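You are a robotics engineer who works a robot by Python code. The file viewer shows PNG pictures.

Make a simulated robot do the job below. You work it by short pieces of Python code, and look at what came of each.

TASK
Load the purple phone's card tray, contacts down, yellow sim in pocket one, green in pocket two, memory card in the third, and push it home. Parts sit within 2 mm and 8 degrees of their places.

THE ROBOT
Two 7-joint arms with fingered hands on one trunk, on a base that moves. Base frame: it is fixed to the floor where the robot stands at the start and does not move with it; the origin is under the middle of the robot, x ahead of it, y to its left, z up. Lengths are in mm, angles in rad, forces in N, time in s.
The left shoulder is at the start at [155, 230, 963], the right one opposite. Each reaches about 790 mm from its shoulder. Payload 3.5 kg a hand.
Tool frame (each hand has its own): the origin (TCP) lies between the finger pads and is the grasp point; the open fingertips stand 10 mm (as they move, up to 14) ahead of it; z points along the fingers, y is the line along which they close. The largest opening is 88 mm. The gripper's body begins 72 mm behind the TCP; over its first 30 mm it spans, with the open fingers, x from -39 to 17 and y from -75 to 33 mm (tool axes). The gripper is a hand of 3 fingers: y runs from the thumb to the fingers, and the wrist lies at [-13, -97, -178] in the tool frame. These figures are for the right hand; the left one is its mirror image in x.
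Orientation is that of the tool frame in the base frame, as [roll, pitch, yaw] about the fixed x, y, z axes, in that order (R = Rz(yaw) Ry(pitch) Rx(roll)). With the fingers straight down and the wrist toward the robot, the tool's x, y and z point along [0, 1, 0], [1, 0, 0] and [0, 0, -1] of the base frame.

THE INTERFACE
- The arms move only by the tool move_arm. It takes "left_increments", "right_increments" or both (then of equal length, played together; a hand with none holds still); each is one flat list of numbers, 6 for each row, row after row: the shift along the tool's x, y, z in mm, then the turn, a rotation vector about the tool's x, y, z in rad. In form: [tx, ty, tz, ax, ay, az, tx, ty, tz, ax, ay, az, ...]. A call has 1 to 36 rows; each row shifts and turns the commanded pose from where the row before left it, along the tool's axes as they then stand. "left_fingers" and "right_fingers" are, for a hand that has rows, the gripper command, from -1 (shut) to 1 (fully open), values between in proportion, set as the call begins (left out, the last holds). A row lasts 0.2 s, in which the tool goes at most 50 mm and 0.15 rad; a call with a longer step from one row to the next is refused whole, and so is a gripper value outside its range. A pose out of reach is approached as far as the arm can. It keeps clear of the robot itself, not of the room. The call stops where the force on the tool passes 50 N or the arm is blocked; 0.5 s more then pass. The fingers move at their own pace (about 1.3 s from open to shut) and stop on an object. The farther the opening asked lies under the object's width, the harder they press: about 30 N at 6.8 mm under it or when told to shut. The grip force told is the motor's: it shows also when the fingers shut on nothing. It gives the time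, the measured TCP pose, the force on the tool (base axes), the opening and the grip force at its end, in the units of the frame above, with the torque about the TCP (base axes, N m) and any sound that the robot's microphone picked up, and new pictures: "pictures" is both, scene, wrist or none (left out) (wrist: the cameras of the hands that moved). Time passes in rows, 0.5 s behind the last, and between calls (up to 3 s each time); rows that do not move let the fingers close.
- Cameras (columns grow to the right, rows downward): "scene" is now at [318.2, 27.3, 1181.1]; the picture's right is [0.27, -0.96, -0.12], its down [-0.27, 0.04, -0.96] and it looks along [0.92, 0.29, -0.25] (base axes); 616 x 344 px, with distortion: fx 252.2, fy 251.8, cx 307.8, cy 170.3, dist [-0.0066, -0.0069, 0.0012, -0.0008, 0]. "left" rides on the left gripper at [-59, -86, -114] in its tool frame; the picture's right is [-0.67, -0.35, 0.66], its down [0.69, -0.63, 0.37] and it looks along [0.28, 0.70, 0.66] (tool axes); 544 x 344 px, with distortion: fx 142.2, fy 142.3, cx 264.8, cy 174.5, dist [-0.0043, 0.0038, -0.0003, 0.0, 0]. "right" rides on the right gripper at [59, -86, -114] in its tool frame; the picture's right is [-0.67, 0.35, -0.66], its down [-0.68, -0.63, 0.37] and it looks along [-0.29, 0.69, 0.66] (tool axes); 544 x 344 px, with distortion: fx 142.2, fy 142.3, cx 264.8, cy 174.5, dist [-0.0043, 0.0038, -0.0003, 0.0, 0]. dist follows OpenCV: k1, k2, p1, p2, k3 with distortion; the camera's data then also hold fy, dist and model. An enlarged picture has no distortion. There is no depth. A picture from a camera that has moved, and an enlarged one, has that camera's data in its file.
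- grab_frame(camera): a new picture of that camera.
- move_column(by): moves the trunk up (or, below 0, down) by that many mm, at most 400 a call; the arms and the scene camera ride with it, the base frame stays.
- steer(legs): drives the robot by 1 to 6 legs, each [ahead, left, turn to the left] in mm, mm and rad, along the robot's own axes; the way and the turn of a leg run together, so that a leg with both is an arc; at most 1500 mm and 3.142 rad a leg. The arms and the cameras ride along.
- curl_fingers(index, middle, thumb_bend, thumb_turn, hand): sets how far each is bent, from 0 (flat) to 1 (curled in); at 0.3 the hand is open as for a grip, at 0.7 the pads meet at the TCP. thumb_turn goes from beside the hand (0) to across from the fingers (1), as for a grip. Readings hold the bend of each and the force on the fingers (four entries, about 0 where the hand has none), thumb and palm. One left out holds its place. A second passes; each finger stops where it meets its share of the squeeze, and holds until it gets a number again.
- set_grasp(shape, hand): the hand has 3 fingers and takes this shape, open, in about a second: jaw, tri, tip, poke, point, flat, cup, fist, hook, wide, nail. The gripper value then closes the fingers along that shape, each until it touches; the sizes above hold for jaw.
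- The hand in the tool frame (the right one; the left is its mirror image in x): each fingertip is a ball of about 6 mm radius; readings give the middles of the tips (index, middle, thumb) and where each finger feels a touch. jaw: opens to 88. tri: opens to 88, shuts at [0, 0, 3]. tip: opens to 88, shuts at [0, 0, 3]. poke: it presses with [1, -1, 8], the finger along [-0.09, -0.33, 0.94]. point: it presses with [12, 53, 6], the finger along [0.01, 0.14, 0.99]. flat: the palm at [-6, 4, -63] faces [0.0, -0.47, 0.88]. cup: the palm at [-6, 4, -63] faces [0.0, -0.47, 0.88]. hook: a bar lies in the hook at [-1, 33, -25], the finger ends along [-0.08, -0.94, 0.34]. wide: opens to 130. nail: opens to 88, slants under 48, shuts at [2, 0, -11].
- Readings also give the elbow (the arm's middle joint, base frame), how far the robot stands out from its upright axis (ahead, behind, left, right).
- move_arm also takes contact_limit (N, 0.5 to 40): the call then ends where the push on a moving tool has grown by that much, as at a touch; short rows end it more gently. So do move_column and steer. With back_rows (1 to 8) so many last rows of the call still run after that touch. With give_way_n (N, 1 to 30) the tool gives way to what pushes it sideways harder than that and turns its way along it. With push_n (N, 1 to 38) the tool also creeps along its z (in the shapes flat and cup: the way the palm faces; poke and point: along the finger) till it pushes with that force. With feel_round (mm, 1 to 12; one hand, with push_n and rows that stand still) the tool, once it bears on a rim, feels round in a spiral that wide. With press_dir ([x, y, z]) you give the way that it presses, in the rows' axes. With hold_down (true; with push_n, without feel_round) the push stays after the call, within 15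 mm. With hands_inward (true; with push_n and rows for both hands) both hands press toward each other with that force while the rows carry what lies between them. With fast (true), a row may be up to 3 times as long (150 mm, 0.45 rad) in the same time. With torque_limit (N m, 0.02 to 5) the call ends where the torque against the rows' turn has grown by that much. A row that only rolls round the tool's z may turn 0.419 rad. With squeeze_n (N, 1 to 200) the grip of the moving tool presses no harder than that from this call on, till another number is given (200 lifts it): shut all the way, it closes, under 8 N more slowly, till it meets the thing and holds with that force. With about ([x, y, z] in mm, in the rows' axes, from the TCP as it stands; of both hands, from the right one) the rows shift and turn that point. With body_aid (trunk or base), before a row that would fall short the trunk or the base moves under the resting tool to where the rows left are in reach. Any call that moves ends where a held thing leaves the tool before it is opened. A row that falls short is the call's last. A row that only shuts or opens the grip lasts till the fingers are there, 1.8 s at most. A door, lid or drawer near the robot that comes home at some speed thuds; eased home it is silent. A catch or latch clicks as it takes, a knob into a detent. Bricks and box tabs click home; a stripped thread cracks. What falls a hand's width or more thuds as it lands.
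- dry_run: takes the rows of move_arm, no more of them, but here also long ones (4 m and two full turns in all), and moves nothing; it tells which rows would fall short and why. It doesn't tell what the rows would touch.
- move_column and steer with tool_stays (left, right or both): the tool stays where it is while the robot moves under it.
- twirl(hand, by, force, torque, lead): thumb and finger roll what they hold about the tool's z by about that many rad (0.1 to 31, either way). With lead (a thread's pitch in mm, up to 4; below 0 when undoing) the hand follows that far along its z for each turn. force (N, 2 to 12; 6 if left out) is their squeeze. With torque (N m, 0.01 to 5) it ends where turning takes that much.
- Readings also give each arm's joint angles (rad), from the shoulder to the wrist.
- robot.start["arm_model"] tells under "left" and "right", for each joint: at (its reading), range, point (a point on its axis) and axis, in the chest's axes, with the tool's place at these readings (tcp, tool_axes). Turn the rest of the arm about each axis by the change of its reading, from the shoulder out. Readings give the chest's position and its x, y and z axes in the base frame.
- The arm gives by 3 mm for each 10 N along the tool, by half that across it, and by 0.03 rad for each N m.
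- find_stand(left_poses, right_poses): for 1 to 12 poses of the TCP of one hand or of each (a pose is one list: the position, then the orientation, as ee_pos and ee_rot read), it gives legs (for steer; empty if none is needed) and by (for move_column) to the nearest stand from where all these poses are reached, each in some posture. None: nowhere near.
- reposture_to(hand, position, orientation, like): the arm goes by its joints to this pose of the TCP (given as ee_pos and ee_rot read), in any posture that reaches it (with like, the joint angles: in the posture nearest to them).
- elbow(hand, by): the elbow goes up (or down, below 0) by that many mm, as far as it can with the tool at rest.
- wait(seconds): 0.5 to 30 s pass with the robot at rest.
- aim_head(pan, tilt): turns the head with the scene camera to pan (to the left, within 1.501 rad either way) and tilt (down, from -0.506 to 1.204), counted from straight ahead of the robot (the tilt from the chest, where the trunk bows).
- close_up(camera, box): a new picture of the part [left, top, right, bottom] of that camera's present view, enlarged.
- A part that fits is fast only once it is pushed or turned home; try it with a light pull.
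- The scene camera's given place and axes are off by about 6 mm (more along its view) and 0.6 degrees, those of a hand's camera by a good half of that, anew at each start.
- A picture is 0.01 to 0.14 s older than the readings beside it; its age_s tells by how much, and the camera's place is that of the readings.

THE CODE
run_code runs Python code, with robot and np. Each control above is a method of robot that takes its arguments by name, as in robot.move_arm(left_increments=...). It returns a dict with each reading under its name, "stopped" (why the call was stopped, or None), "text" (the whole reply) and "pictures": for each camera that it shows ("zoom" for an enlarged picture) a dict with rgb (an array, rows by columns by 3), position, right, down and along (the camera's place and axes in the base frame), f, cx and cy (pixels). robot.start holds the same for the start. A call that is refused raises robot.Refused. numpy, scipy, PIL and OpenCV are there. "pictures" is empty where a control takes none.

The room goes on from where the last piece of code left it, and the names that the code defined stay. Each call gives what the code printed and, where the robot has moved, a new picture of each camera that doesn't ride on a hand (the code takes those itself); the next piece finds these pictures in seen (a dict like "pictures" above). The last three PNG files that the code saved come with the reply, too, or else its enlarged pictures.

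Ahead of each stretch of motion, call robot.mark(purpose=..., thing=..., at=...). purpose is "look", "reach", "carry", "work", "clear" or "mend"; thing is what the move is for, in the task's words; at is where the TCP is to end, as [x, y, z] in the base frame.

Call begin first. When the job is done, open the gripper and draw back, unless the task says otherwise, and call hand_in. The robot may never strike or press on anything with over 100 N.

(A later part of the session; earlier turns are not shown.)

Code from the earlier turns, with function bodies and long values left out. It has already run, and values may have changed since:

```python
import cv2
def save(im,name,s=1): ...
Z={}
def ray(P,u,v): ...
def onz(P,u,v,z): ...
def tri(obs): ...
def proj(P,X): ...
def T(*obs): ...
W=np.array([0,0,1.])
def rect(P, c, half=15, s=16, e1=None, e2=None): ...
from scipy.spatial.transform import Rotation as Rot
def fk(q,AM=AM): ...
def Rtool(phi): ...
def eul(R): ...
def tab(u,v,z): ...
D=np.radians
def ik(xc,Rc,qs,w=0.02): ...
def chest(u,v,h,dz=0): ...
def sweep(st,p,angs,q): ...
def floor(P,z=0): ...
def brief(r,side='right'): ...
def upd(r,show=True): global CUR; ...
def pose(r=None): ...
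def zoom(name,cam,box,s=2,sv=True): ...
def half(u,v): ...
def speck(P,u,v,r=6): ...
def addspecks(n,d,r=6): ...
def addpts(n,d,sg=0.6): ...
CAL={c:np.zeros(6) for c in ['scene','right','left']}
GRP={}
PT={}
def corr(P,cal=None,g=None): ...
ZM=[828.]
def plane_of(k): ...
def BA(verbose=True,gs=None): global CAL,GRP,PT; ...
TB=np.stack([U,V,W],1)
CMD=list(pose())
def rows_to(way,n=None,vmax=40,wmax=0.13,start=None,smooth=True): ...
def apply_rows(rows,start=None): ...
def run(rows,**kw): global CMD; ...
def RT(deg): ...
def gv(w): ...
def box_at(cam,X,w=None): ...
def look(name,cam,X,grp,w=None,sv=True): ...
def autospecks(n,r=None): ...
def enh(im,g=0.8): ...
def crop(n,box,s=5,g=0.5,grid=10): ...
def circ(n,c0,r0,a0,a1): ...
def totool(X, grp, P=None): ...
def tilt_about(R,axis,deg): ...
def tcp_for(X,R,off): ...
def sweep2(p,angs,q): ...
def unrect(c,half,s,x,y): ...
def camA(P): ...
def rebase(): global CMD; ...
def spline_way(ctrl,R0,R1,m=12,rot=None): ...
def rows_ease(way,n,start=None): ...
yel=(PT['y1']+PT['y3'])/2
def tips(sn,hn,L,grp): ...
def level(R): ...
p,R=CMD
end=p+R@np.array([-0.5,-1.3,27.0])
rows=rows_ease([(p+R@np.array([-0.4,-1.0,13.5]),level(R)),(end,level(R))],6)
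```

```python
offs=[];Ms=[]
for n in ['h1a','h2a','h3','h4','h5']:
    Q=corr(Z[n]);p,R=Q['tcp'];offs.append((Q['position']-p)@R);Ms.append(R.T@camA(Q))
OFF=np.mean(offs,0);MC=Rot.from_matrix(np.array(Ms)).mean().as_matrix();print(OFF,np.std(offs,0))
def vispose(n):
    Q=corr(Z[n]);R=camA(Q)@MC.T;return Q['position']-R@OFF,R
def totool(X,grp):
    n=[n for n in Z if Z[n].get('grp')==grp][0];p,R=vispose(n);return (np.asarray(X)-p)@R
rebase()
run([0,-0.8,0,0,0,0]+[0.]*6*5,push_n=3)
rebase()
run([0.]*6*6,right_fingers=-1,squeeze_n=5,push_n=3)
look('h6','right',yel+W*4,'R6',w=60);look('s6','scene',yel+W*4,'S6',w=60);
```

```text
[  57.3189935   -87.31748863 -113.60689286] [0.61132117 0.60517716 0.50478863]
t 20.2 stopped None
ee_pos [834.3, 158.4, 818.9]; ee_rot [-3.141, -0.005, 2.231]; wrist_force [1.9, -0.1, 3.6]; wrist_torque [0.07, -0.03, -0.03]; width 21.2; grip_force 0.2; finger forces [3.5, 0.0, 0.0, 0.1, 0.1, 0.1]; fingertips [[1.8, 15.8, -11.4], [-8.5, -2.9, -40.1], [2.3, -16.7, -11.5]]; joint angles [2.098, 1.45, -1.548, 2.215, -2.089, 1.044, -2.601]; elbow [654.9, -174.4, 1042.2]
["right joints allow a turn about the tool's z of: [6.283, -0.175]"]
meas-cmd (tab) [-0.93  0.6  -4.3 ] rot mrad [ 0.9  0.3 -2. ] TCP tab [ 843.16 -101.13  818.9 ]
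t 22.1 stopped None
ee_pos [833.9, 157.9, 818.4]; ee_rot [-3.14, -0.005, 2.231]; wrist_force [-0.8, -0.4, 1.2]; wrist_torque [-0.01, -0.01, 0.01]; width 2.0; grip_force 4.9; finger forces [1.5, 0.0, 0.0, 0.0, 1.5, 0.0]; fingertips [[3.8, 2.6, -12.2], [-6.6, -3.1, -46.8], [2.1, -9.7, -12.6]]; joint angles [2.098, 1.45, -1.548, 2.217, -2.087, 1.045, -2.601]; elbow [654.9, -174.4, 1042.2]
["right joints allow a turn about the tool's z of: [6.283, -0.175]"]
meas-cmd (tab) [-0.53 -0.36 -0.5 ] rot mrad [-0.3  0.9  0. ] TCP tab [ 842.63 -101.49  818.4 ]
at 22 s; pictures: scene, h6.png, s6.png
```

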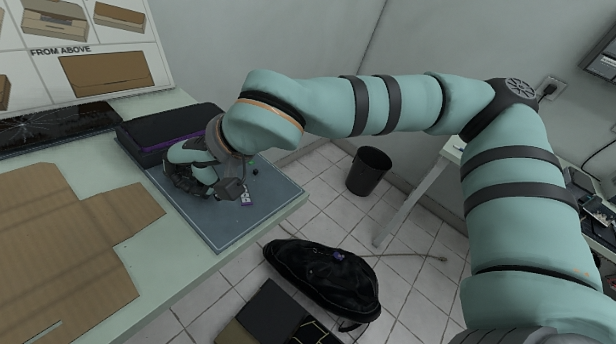

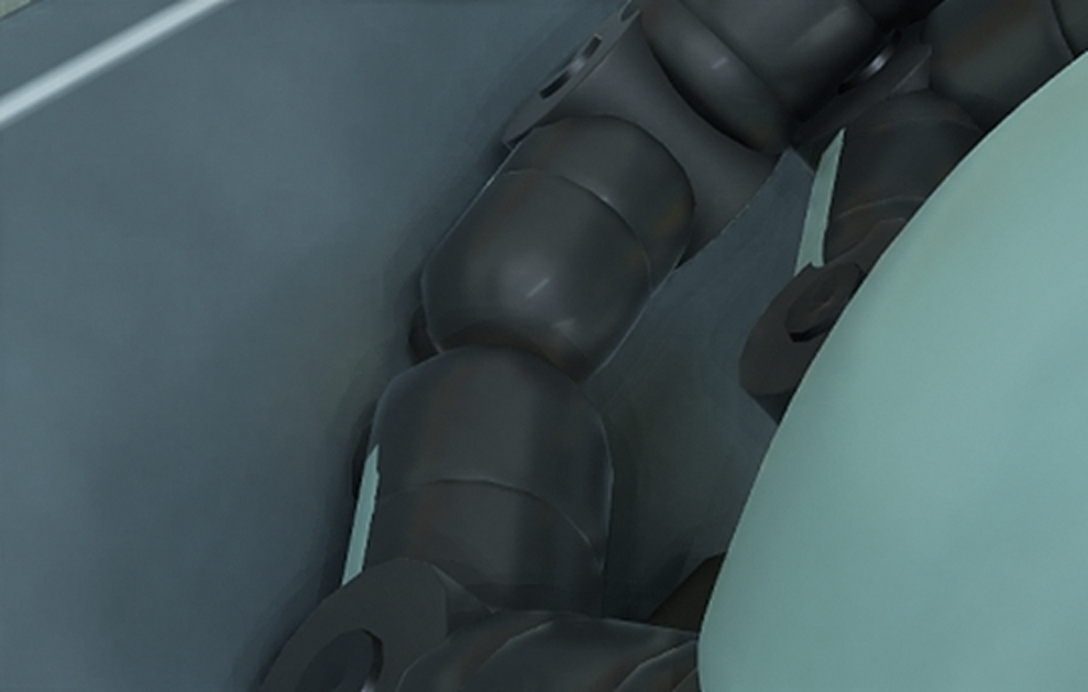

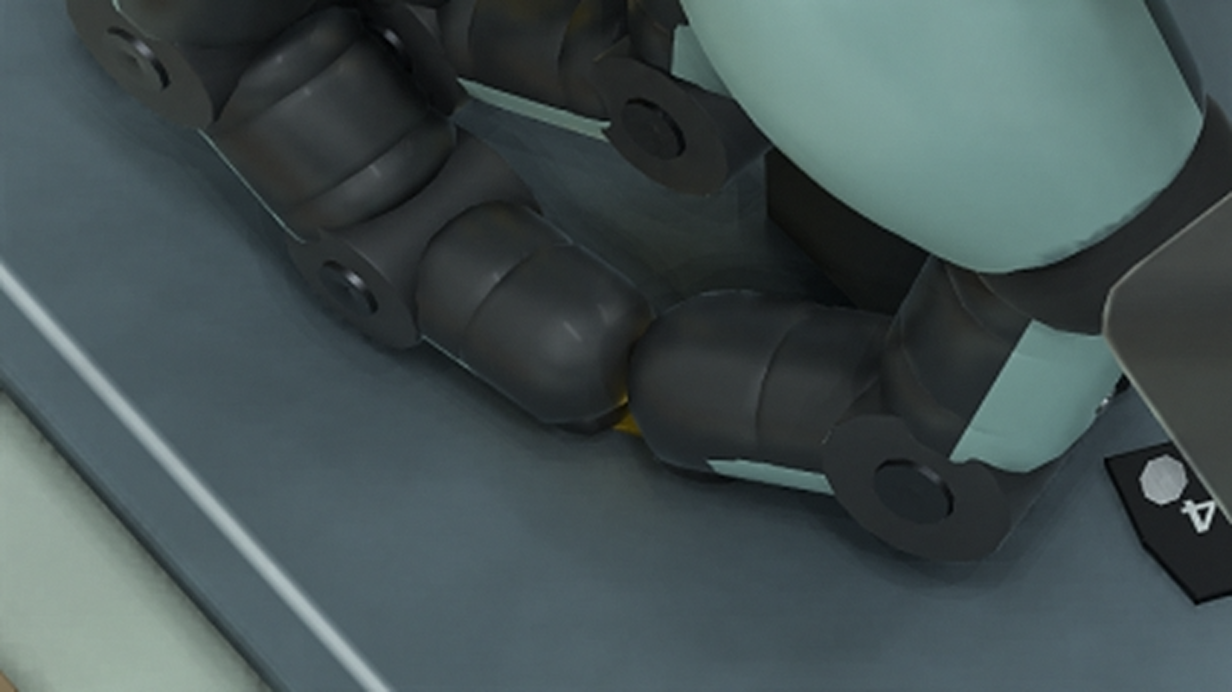

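```python
look('l6','left',yel+W*3,'L6',w=45,sv=False)
look('s6b','scene',tab(830,-130,823),'S6',sv=False);autospecks('s6b');addpts('s6',dict(m4=(1199,602)));BA(False)
def overlay(n,polys,s=2,g=0.6,box=None):
    Q=corr(Z[n]);im=Q['rgb'];x0=y0=0
    if box: x0,y0,x1,y1=box;im=im[y0:y1,x0:x1]
    im=enh(cv2.resize(im,None,fx=s,fy=s,interpolation=cv2.INTER_CUBIC),g).copy()
    for poly,col in polys:
        uv=(proj(Q,np.array(poly))-[x0,y0]+.5)*s-.5
        cv2.polylines(im,[np.round(uv*16).astype(np.int32)],True,col,1,cv2.LINE_AA,4)
    return im
ypoly=[PT['y1'],PT['y2'],PT['y3'],PT['y1']+PT['y3']-PT['y2']]
save(overlay('s6',[(ypoly,(255,0,0))],s=5,box=(200,130,420,270)),'o1.png')
save(overlay('h6',[(ypoly,(255,0,0))]),'o2.png')
save(Z['l6']['rgb'],'l6.png',2)
```

```text
s6b [('spE', np.float64(0.4), np.float64(0.3))]
at 22 s; pictures: o1.png, o2.png, l6.png
```

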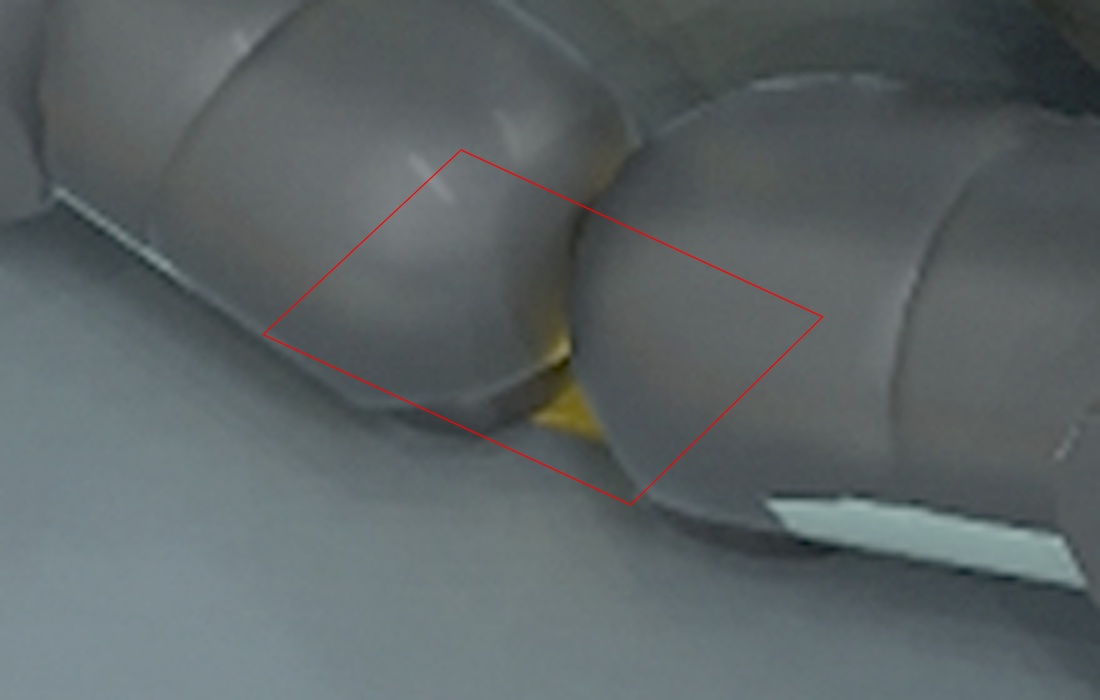

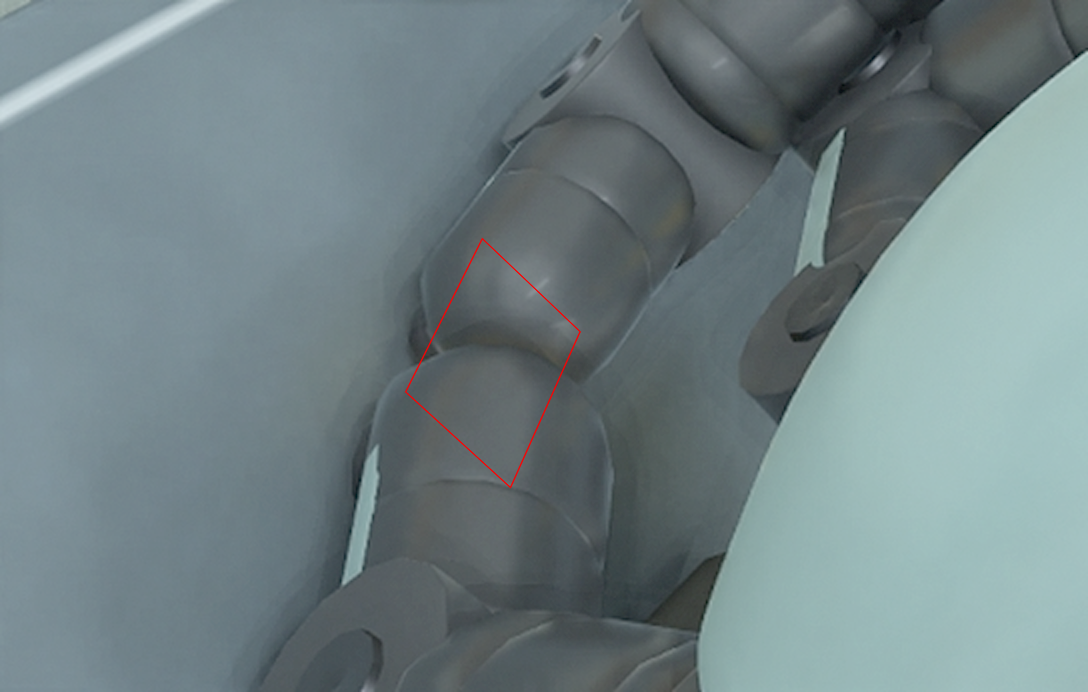

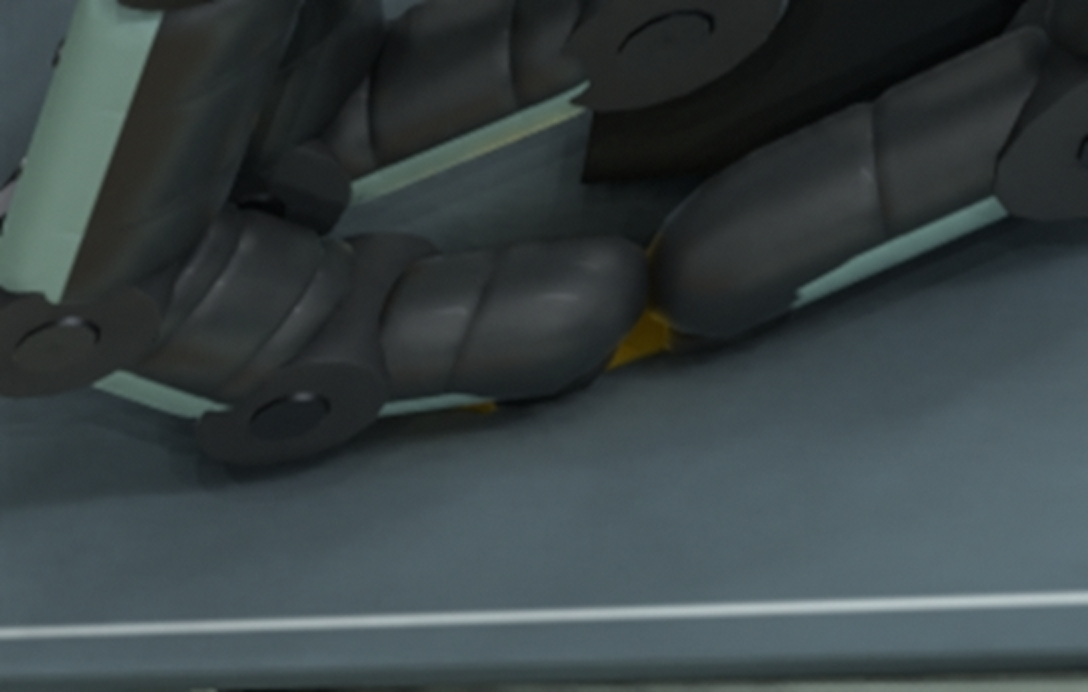

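```python
rebase()
run([0,0,-3,0,0,0, 0,0,-4,0,0,0])
look('h7','right',yel+W*5,'R7',w=60);look('s7','scene',yel+W*5,'S7',w=60);look('l7','left',yel+W*5,'L7',w=45);
```

```text
t 23.1 stopped stopped in row 2 (right hand): the held thing left the tool; the commanded pose is now the measured one
ee_pos [833.5, 159.7, 820.6]; ee_rot [-3.14, -0.005, 2.231]; wrist_force [-0.5, 0.4, -0.1]; wrist_torque [-0.02, 0.01, 0.01]; width 0.0; grip_force 3.3; finger forces [0.0, 0.0, 0.0, 0.0, 0.3, 0.1]; fingertips [[3.5, 2.2, -11.7], [-6.6, -2.9, -46.0], [2.1, -6.9, -12.3]]; joint angles [2.103, 1.452, -1.543, 2.213, -2.079, 1.052, -2.609]; elbow [652.7, -175.6, 1043.7]
["right joints allow a turn about the tool's z of: [6.283, -0.175]", 'stopped in row 2 (right hand): the held thing left the tool; the commanded pose is now the measured one']
meas-cmd (tab) [ 0.14  1.87 -4.8 ] rot mrad [0. 0. 0.] TCP tab [842.79 -99.65 820.6 ]
at 23 s; pictures: scene, h7.png, s7.png, l7.png
```

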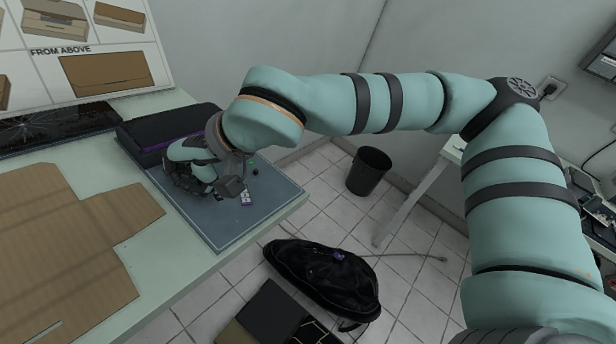

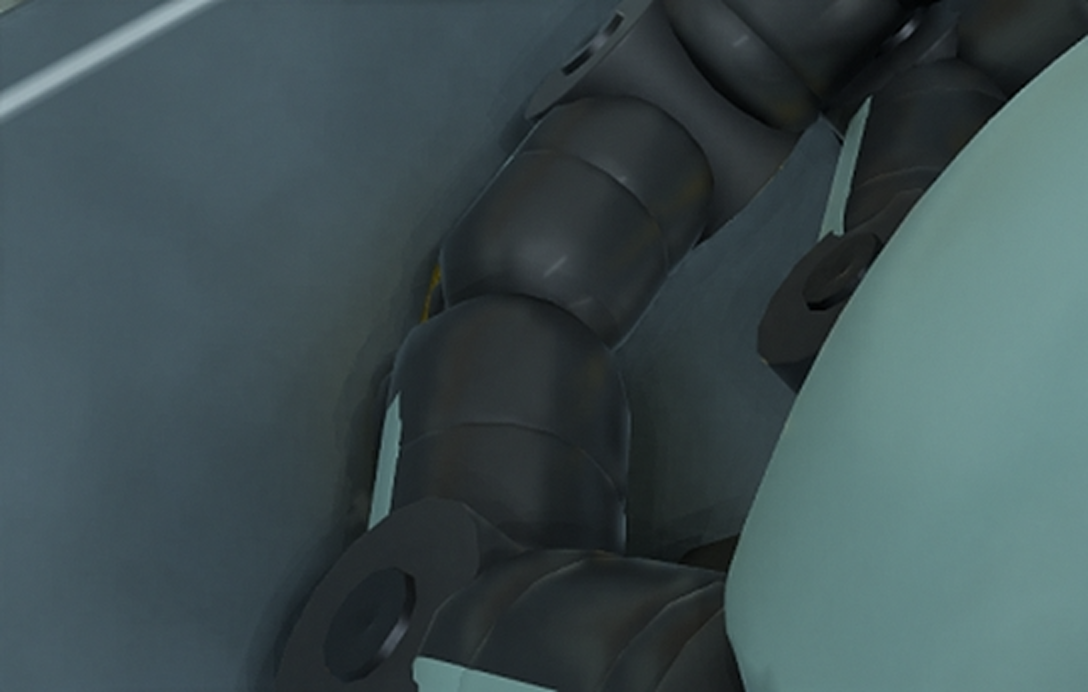

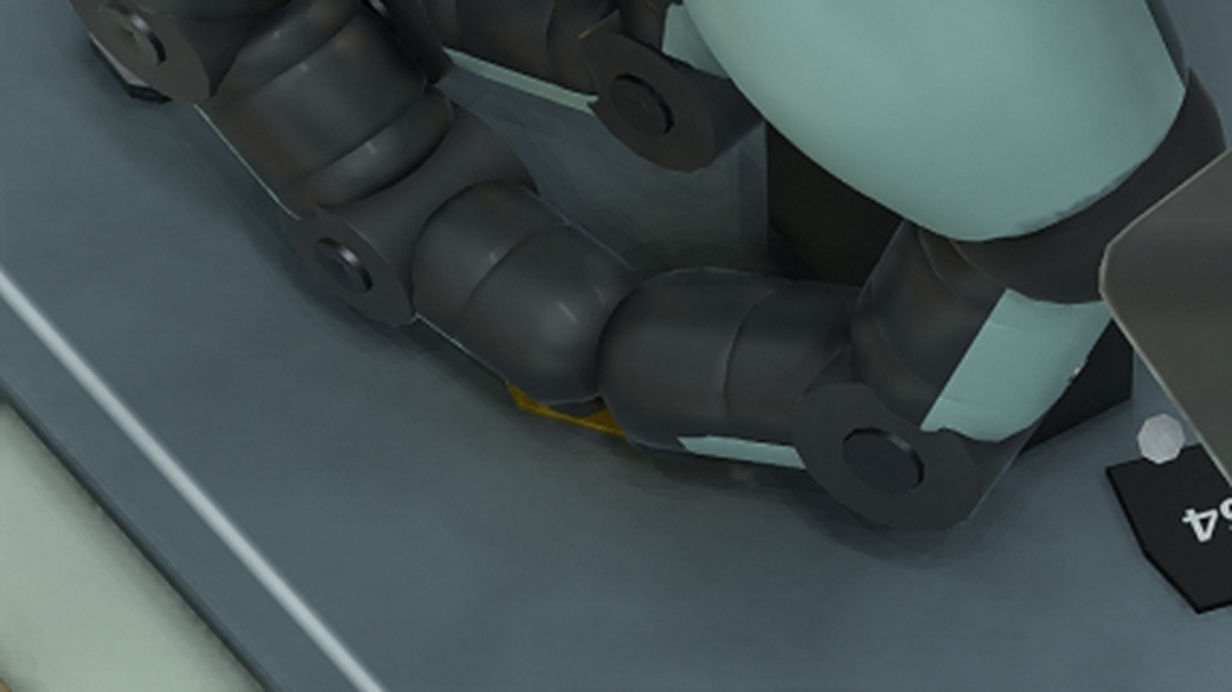

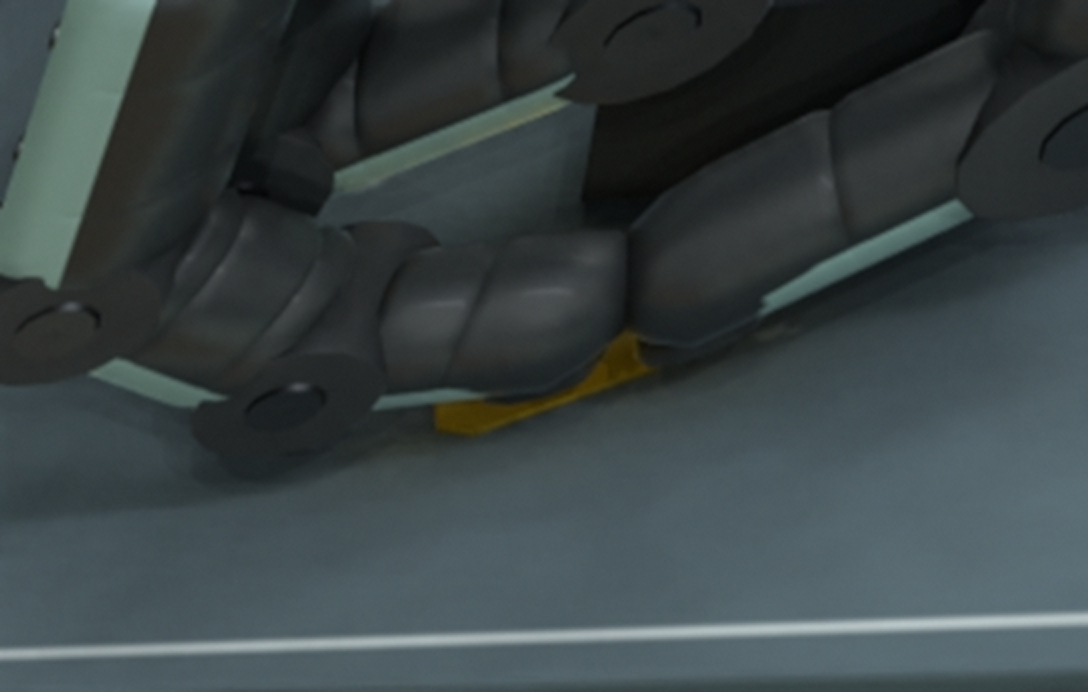

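```python
def addref(grp,cam,X,w=None):
    n=f'ref{len(Z)}';look(n,cam,X,grp,w=w,sv=False);autospecks(n);return n
addref('R7','right',tab(800,-150,823));addref('R7','right',tab(770,-130,823));addref('S7','scene',tab(800,-160,823))
addpts('s7',dict(m4=(1201,611),m1=(1106,467)))
BA(False)
tp=tips('s7','h7',[('idxJ',(345,266),(593,43)),('thbJ',(884,459),(369,622)),('idx',(559,319),(540,258)),('thb',(686,362),(512,410))],'R7')
print(CUR['right_fingertips'])
p,R=vispose('h7');print((p@TB).round(2))
for n in ['h2t','h4','h5','h7']:
    Q=corr(Z[n]);p,R=vispose(n);print(n,(p-Z[n]['tcp'][0]).round(2))
print(totool(onz(corr(Z['s7']),*half(520,408),ZM[0]+.7),'R7'))
```

```text
ref39 [('spC', np.float64(-11.4), np.float64(3.0))]
ref40 [('spF', np.float64(-16.8), np.float64(5.0))]
ref41 [('spE', np.float64(0.5), np.float64(0.2)), ('spG', np.float64(0.6), np.float64(0.4))]
idxJ [  8.18  16.68 -12.63] [0.05, 0.05] [855.6  -88.01 833.35]
thbJ [  7.1  -26.17 -17.48] [0.07, 0.07] [ 815.79 -103.9   838.18]
idx [  4.67   2.05 -12.39] [0.2, 0.2] [843.1  -96.37 833.09]
thb [  1.29  -5.69 -10.05] [0.23, 0.23] [ 837.01 -102.21  830.74]
[[3.5, 2.2, -11.7], [-6.6, -2.9, -46.0], [2.1, -6.9, -12.3]]
[ 842.78 -101.41  820.68]
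h2t [ 0.79 -0.08 -0.4 ]
h4 [ 0.36 -0.28 -0.28]
h5 [-1.   -0.19 -0.43]
h7 [ 0.52 -1.68  0.08]
[ 5.75572757  4.93104806 -2.3501237 ]
at 23 s; pictures: 110_zoom.png, 112_zoom.png, 114_zoom.png
```

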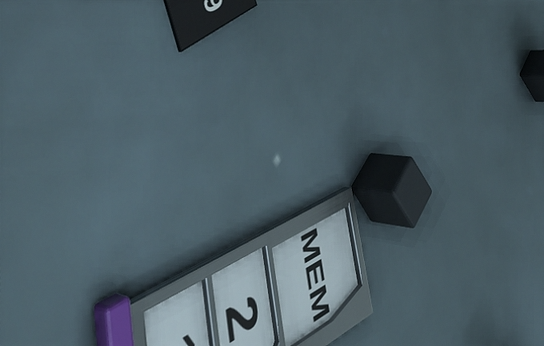

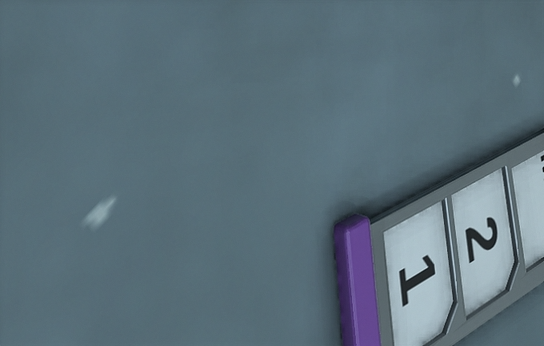

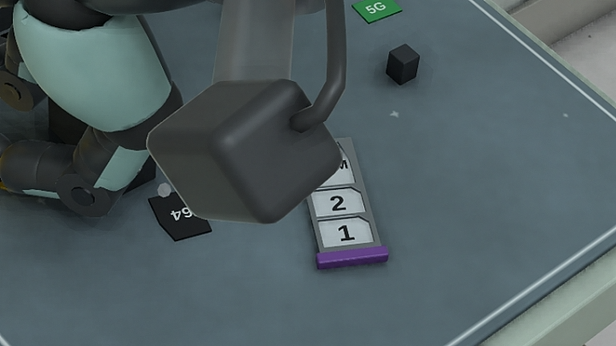

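```python
rebase()
def step_to(dp_tool,drot_tool=(0,0,0),about=(0,0,0),base=None):
    p,R=CMD if base is None else base;a=np.array(about,float)
    R2=R@Rot.from_rotvec(drot_tool).as_matrix();return p+R@(a+np.array(dp_tool))-R2@a,R2
robot.mark(purpose='mend',thing='yellow sim',at=[float(a) for a in CMD[0]])
e=step_to([-1.0,1.2,-2.0],(-D(5),0,0),(2.4,-0.8,-4))
e1=step_to([-0.5,0.6,-2.0],(-D(2.5),0,0),(2.4,-0.8,-4))
run(rows_to([e1,e],n=4),right_fingers=gv(14),squeeze_n=5)
look('h8','right',yel+W*5,'R8',w=60);look('s8','scene',yel+W*5,'S8',w=60);look('l8','left',yel+W*5,'L8',w=45);
```

```text
t 24.4 stopped None
ee_pos [834.8, 159.2, 822.9]; ee_rot [3.052, -0.007, 2.23]; wrist_force [0.7, 0.1, -0.2]; wrist_torque [0.04, 0.0, -0.01]; width 14.5; grip_force 0.1; finger forces [0.1, 0.0, 0.0, 0.0, 0.1, 0.1]; fingertips [[2.0, 14.0, -9.5], [-6.6, -3.2, -39.8], [1.8, -14.1, -11.4]]; joint angles [2.066, 1.492, -1.524, 2.26, -2.168, 0.979, -2.52]; elbow [644.3, -185.4, 1041.2]
["right joints allow a turn about the tool's z of: [6.283, -0.175]"]
meas-cmd (tab) [-0.71 -0.46  0.22] rot mrad [ 3.2 -3.  -1. ] TCP tab [ 843.88 -100.52  822.9 ]
at 24 s; pictures: scene, h8.png, s8.png, l8.png
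```

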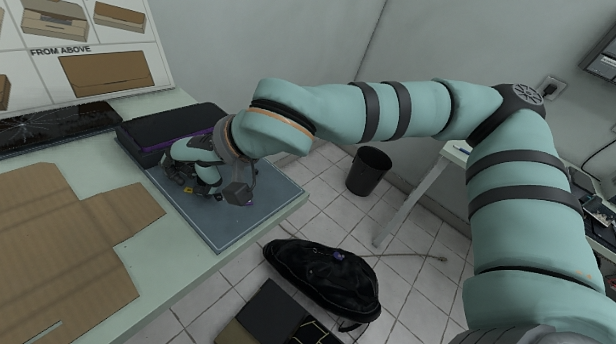

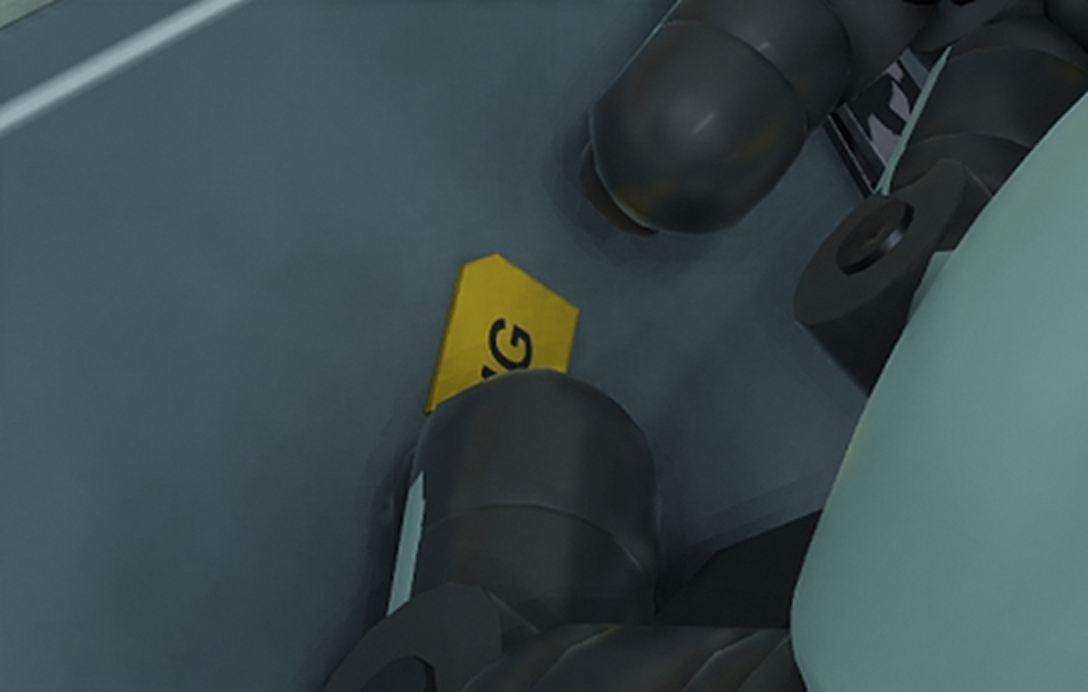

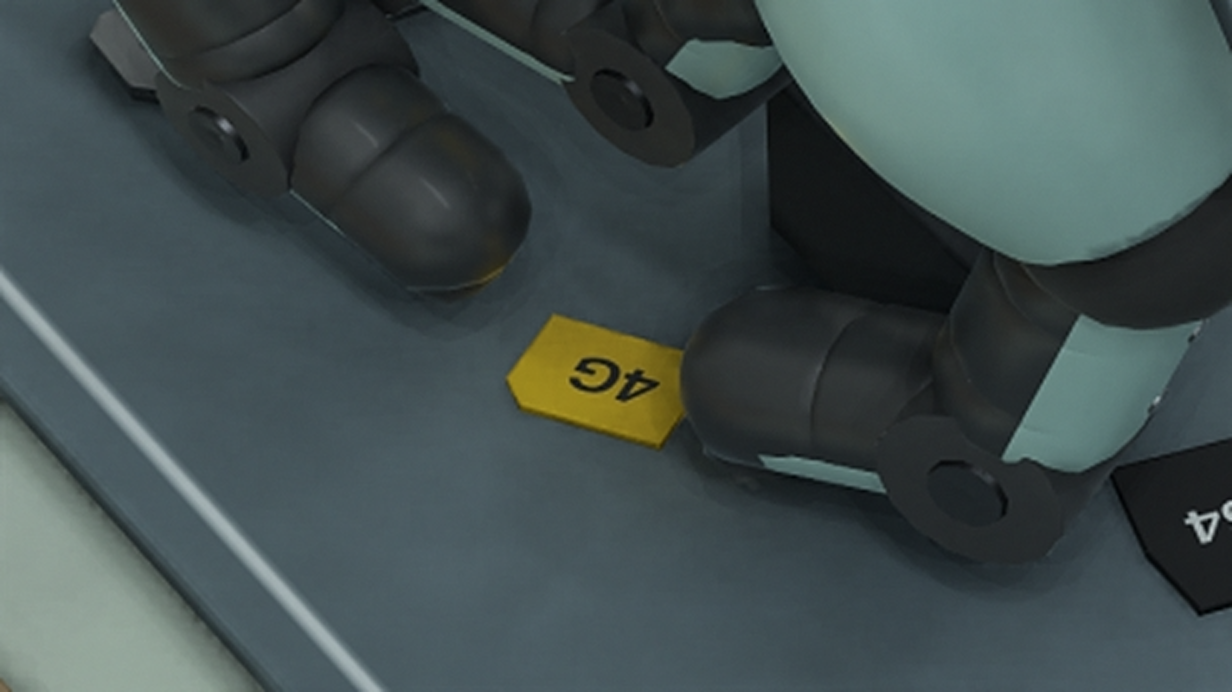

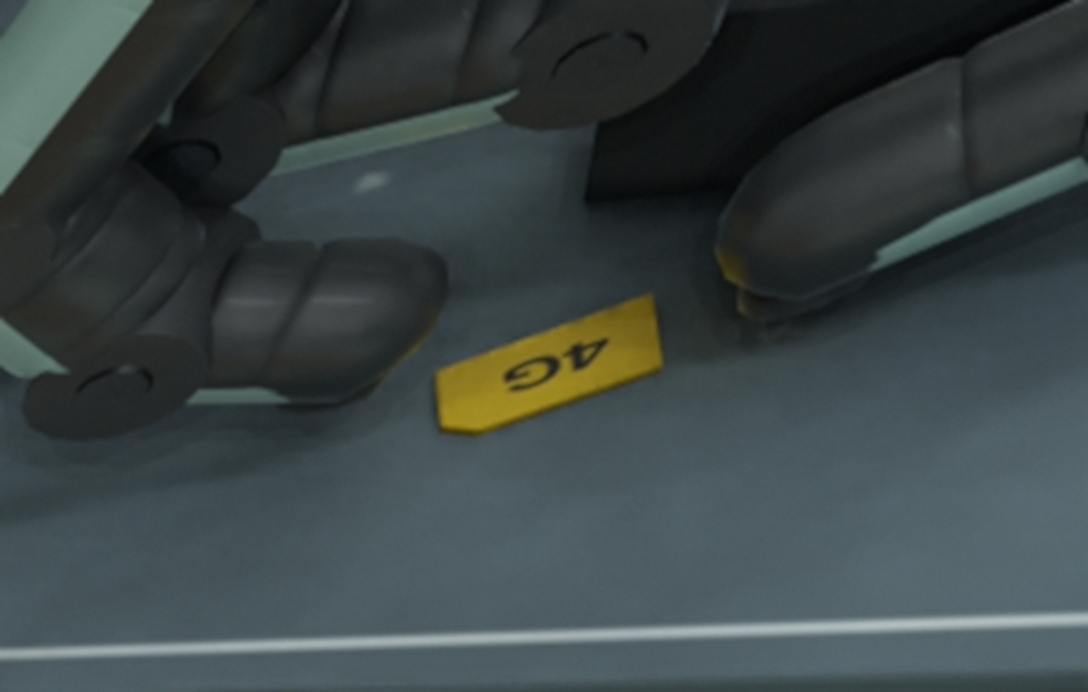

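```python
addref('R8','right',tab(800,-150,823));addref('R8','right',tab(770,-130,823));addref('S8','scene',tab(800,-180,823))
addpts('s8',dict(m4=(1201,611),m1=(1111,468),ya1=(554,315),ya3=(661,445),yac=(520,405),yad=(507,378)))
addpts('h8',dict(ya1=(580,309),ya3=(430,410),yac=(464,263),yad=(498,252)))
addpts('l8',dict(ya1=(434,372),ya3=(663,366),yac=(477,430),yad=(439,426)),1.0);addspecks('l8',dict(A=(371,181)),12)
BA(False)
for k in ['ya1','ya3','yac','yad']: print(k,totool(PT[k],'R8').round(2),(PT[k]@TB).round(2))
yel2=(PT['ya1']+PT['ya3'])/2;print('c',totool(yel2,'R8').round(2));d=(PT['yac']-PT['ya3'])@TB;print(np.degrees(np.arctan2(d[1],d[0])))
for k,o in dict(idxJ=[('s8',218,132),('l8',115,383)],thbJ=[('s8',967,492),('h8',372,712)],idx=[('s8',456,214),('h8',698,139),('l8',358,317)],thb=[('s8',768,372),('h8',537,488),('l8',812,225)]).items():
    x,e=tri([(corr(Z[n]),*half(u,v)) for n,u,v in o]);print(k,totool(x,'R8').round(2),e,(x@TB).round(2))
print(ZM)
save(Z['h8']['rgb'],'tmp.png')
```

```text
ref45 [('spC', np.float64(-0.1), np.float64(2.2))]
ref46 [('spF', np.float64(-3.3), np.float64(2.7))]
ref47 [('spG', np.float64(0.5), np.float64(0.2))]
ya1 [-1.73  7.    0.61] [ 852.08 -100.97  823.03]
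ya3 [ 4.56 -6.78 -0.55] [836.92 -99.86 823.03]
yac [6.61 3.31 0.33] [845.72 -94.43 823.04]
yad [4.97 5.73 0.48] [848.56 -95.12 823.09]
c [1.41 0.11 0.03]
31.728689263112347
idxJ [  7.85  27.24 -14.12] [0.14, 0.14] [866.52 -85.53 839.52]
thbJ [  7.94 -32.97 -17.88] [0.34, 0.34] [ 809.9  -106.33  838.06]
idx [  2.33  12.72 -10.8 ] [0.43, 0.47, 0.24] [855.12 -95.6  834.91]
thb [  1.21 -12.47  -9.25] [0.42, 0.39, 0.79] [ 832.08 -105.27  831.19]
[np.float64(822.2971617715106)]
at 24 s; pictures: tmp.png
```

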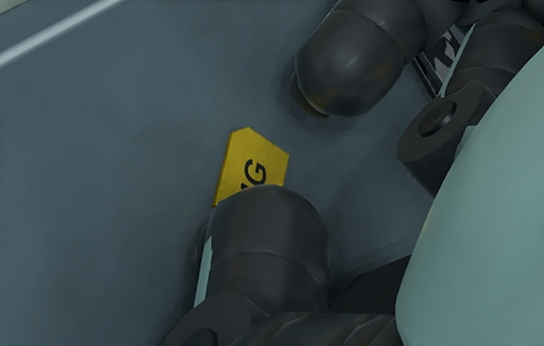

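```python
rebase()
run([0.]*6*6,push_n=3)
print(CUR['right_finger forces'])
look('h9','right',yel+W*5,'R9',w=60);look('s9','scene',yel+W*5,'S9',w=60);look('l9','left',yel+W*5,'L9',w=45);
```

```text
t 25.8 stopped None
ee_pos [836.5, 158.6, 818.4]; ee_rot [3.052, -0.007, 2.23]; wrist_force [-1.1, -0.3, 2.7]; wrist_torque [0.01, 0.03, 0.0]; width 14.9; grip_force 0.0; finger forces [0.1, 0.0, 0.1, 0.0, 2.6, 0.1]; fingertips [[2.0, 14.0, -9.5], [-6.6, -3.2, -39.8], [1.8, -12.9, -12.7]]; joint angles [2.053, 1.487, -1.527, 2.26, -2.185, 0.972, -2.508]; elbow [644.6, -184.9, 1035.7]
["right joints allow a turn about the tool's z of: [6.283, -0.175]"]
meas-cmd (tab) [ 1.44 -1.09 -4.5 ] rot mrad [0. 0. 0.] TCP tab [ 845.32 -101.61  818.4 ]
[0.1, 0.0, 0.1, 0.0, 2.6, 0.1]
at 26 s; pictures: scene, h9.png, s9.png, l9.png
```

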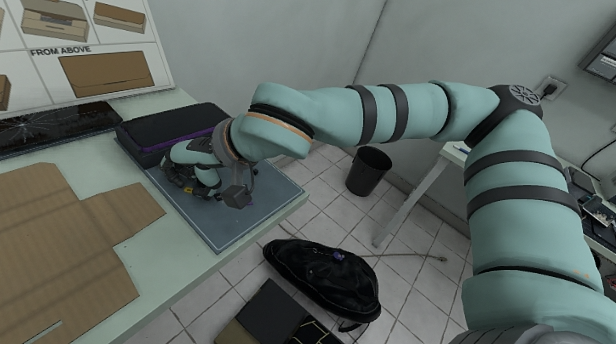

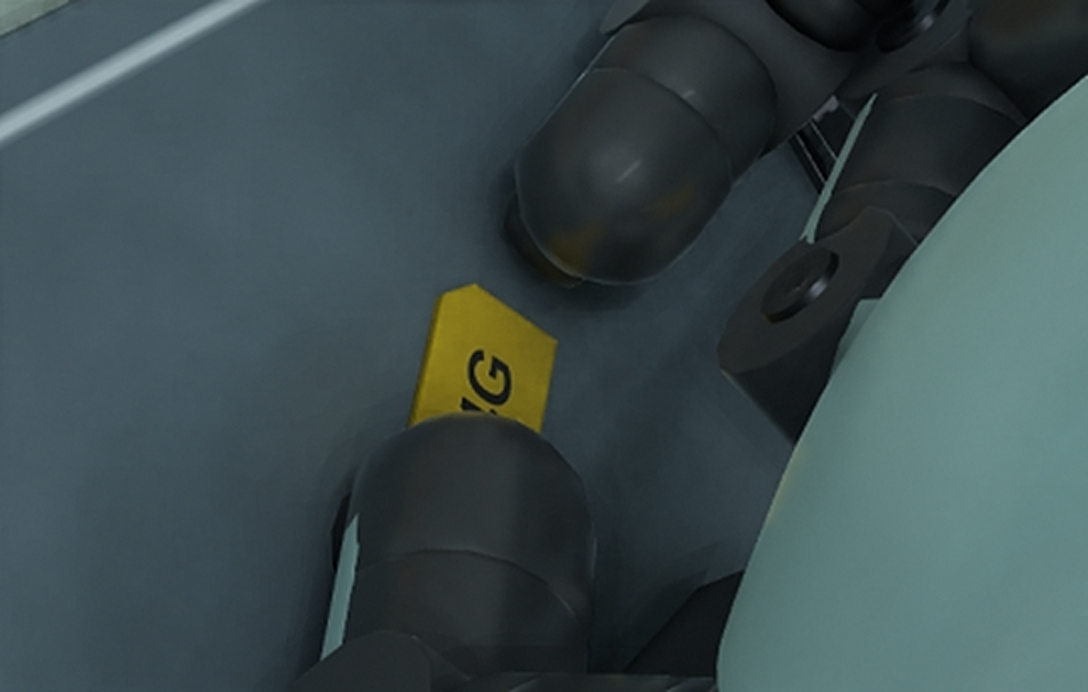

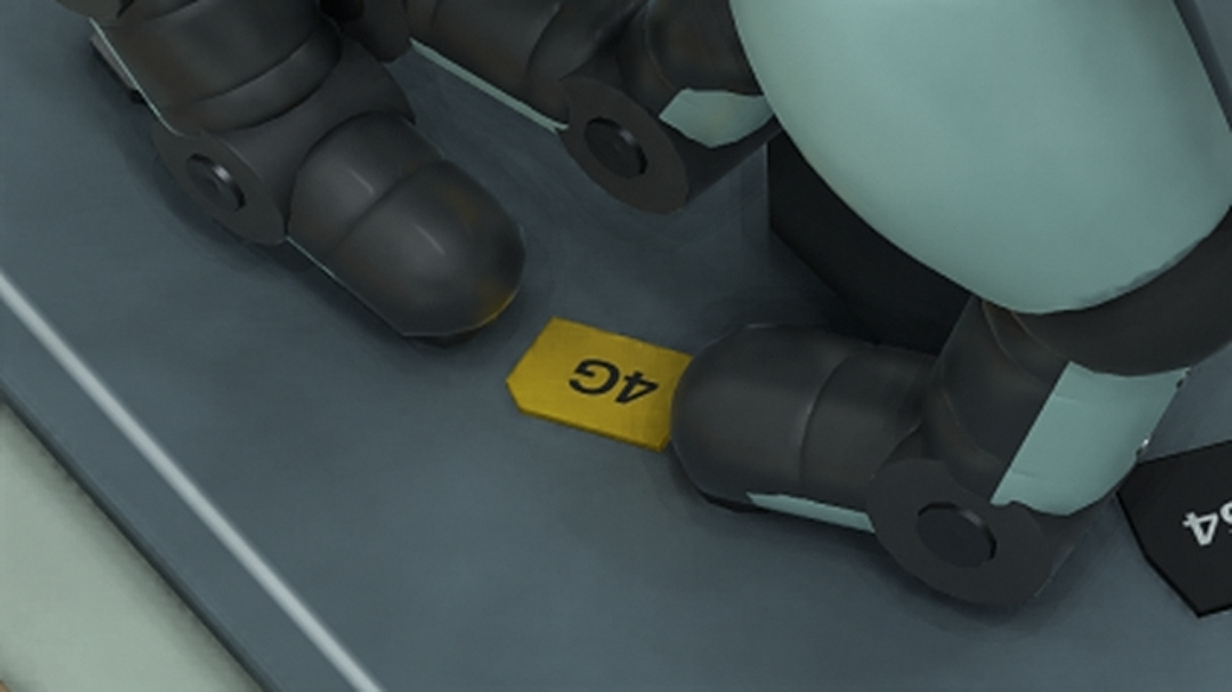

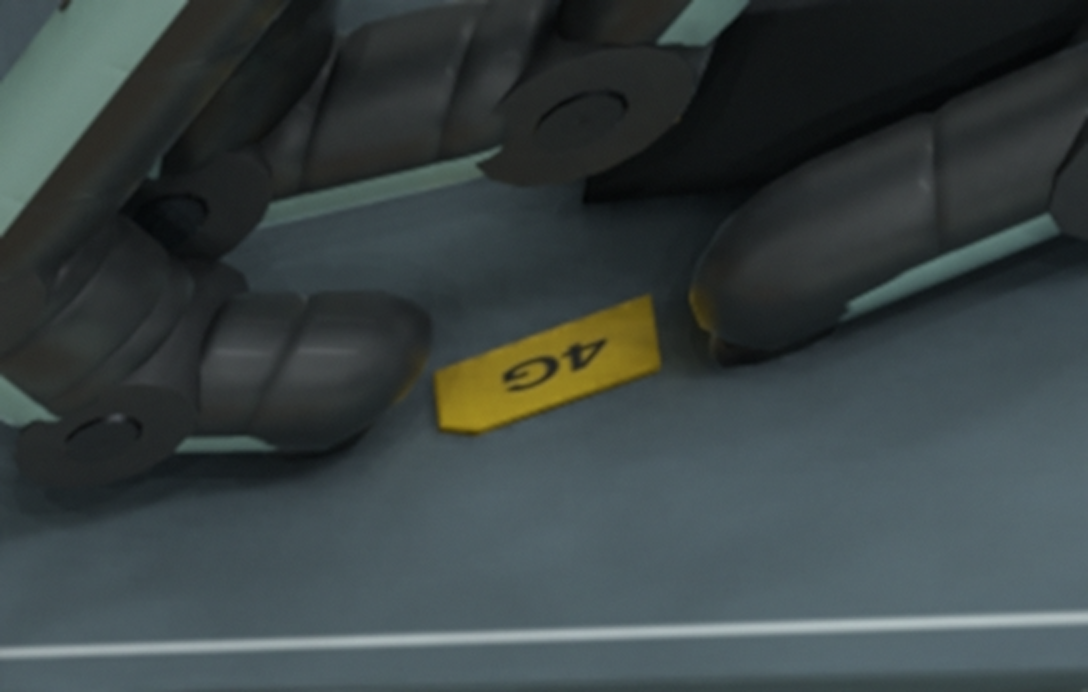

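```python
rebase()
e=step_to([0,0,0],(D(2),0,0),(2.0,0,-4))
run(rows_to([e],n=3)+[0.]*6*2,right_fingers=gv(11),push_n=3)
look('h10','right',yel+W*5,'R10',w=60);look('s10','scene',yel+W*5,'S10',w=60);look('l10','left',yel+W*5,'L10',w=45);
```

```text
t 27.3 stopped None
ee_pos [836.7, 159.1, 817.9]; ee_rot [3.084, -0.007, 2.231]; wrist_force [1.5, 1.1, 4.1]; wrist_torque [-0.03, 0.01, -0.01]; width 11.6; grip_force 0.0; finger forces [0.2, 0.0, 0.1, 0.0, 4.3, 0.0]; fingertips [[2.1, 12.3, -9.6], [-6.9, -3.7, -39.5], [2.2, -10.4, -12.2]]; joint angles [2.066, 1.471, -1.531, 2.241, -2.149, 0.997, -2.543]; elbow [646.8, -182.3, 1038.8]
["right joints allow a turn about the tool's z of: [6.283, -0.175]"]
meas-cmd (tab) [ 0.47  0.46 -0.49] rot mrad [ 1.  -2.7  1. ] TCP tab [ 845.66 -101.19  817.9 ]
at 28 s; pictures: scene, h10.png, s10.png, l10.png
```

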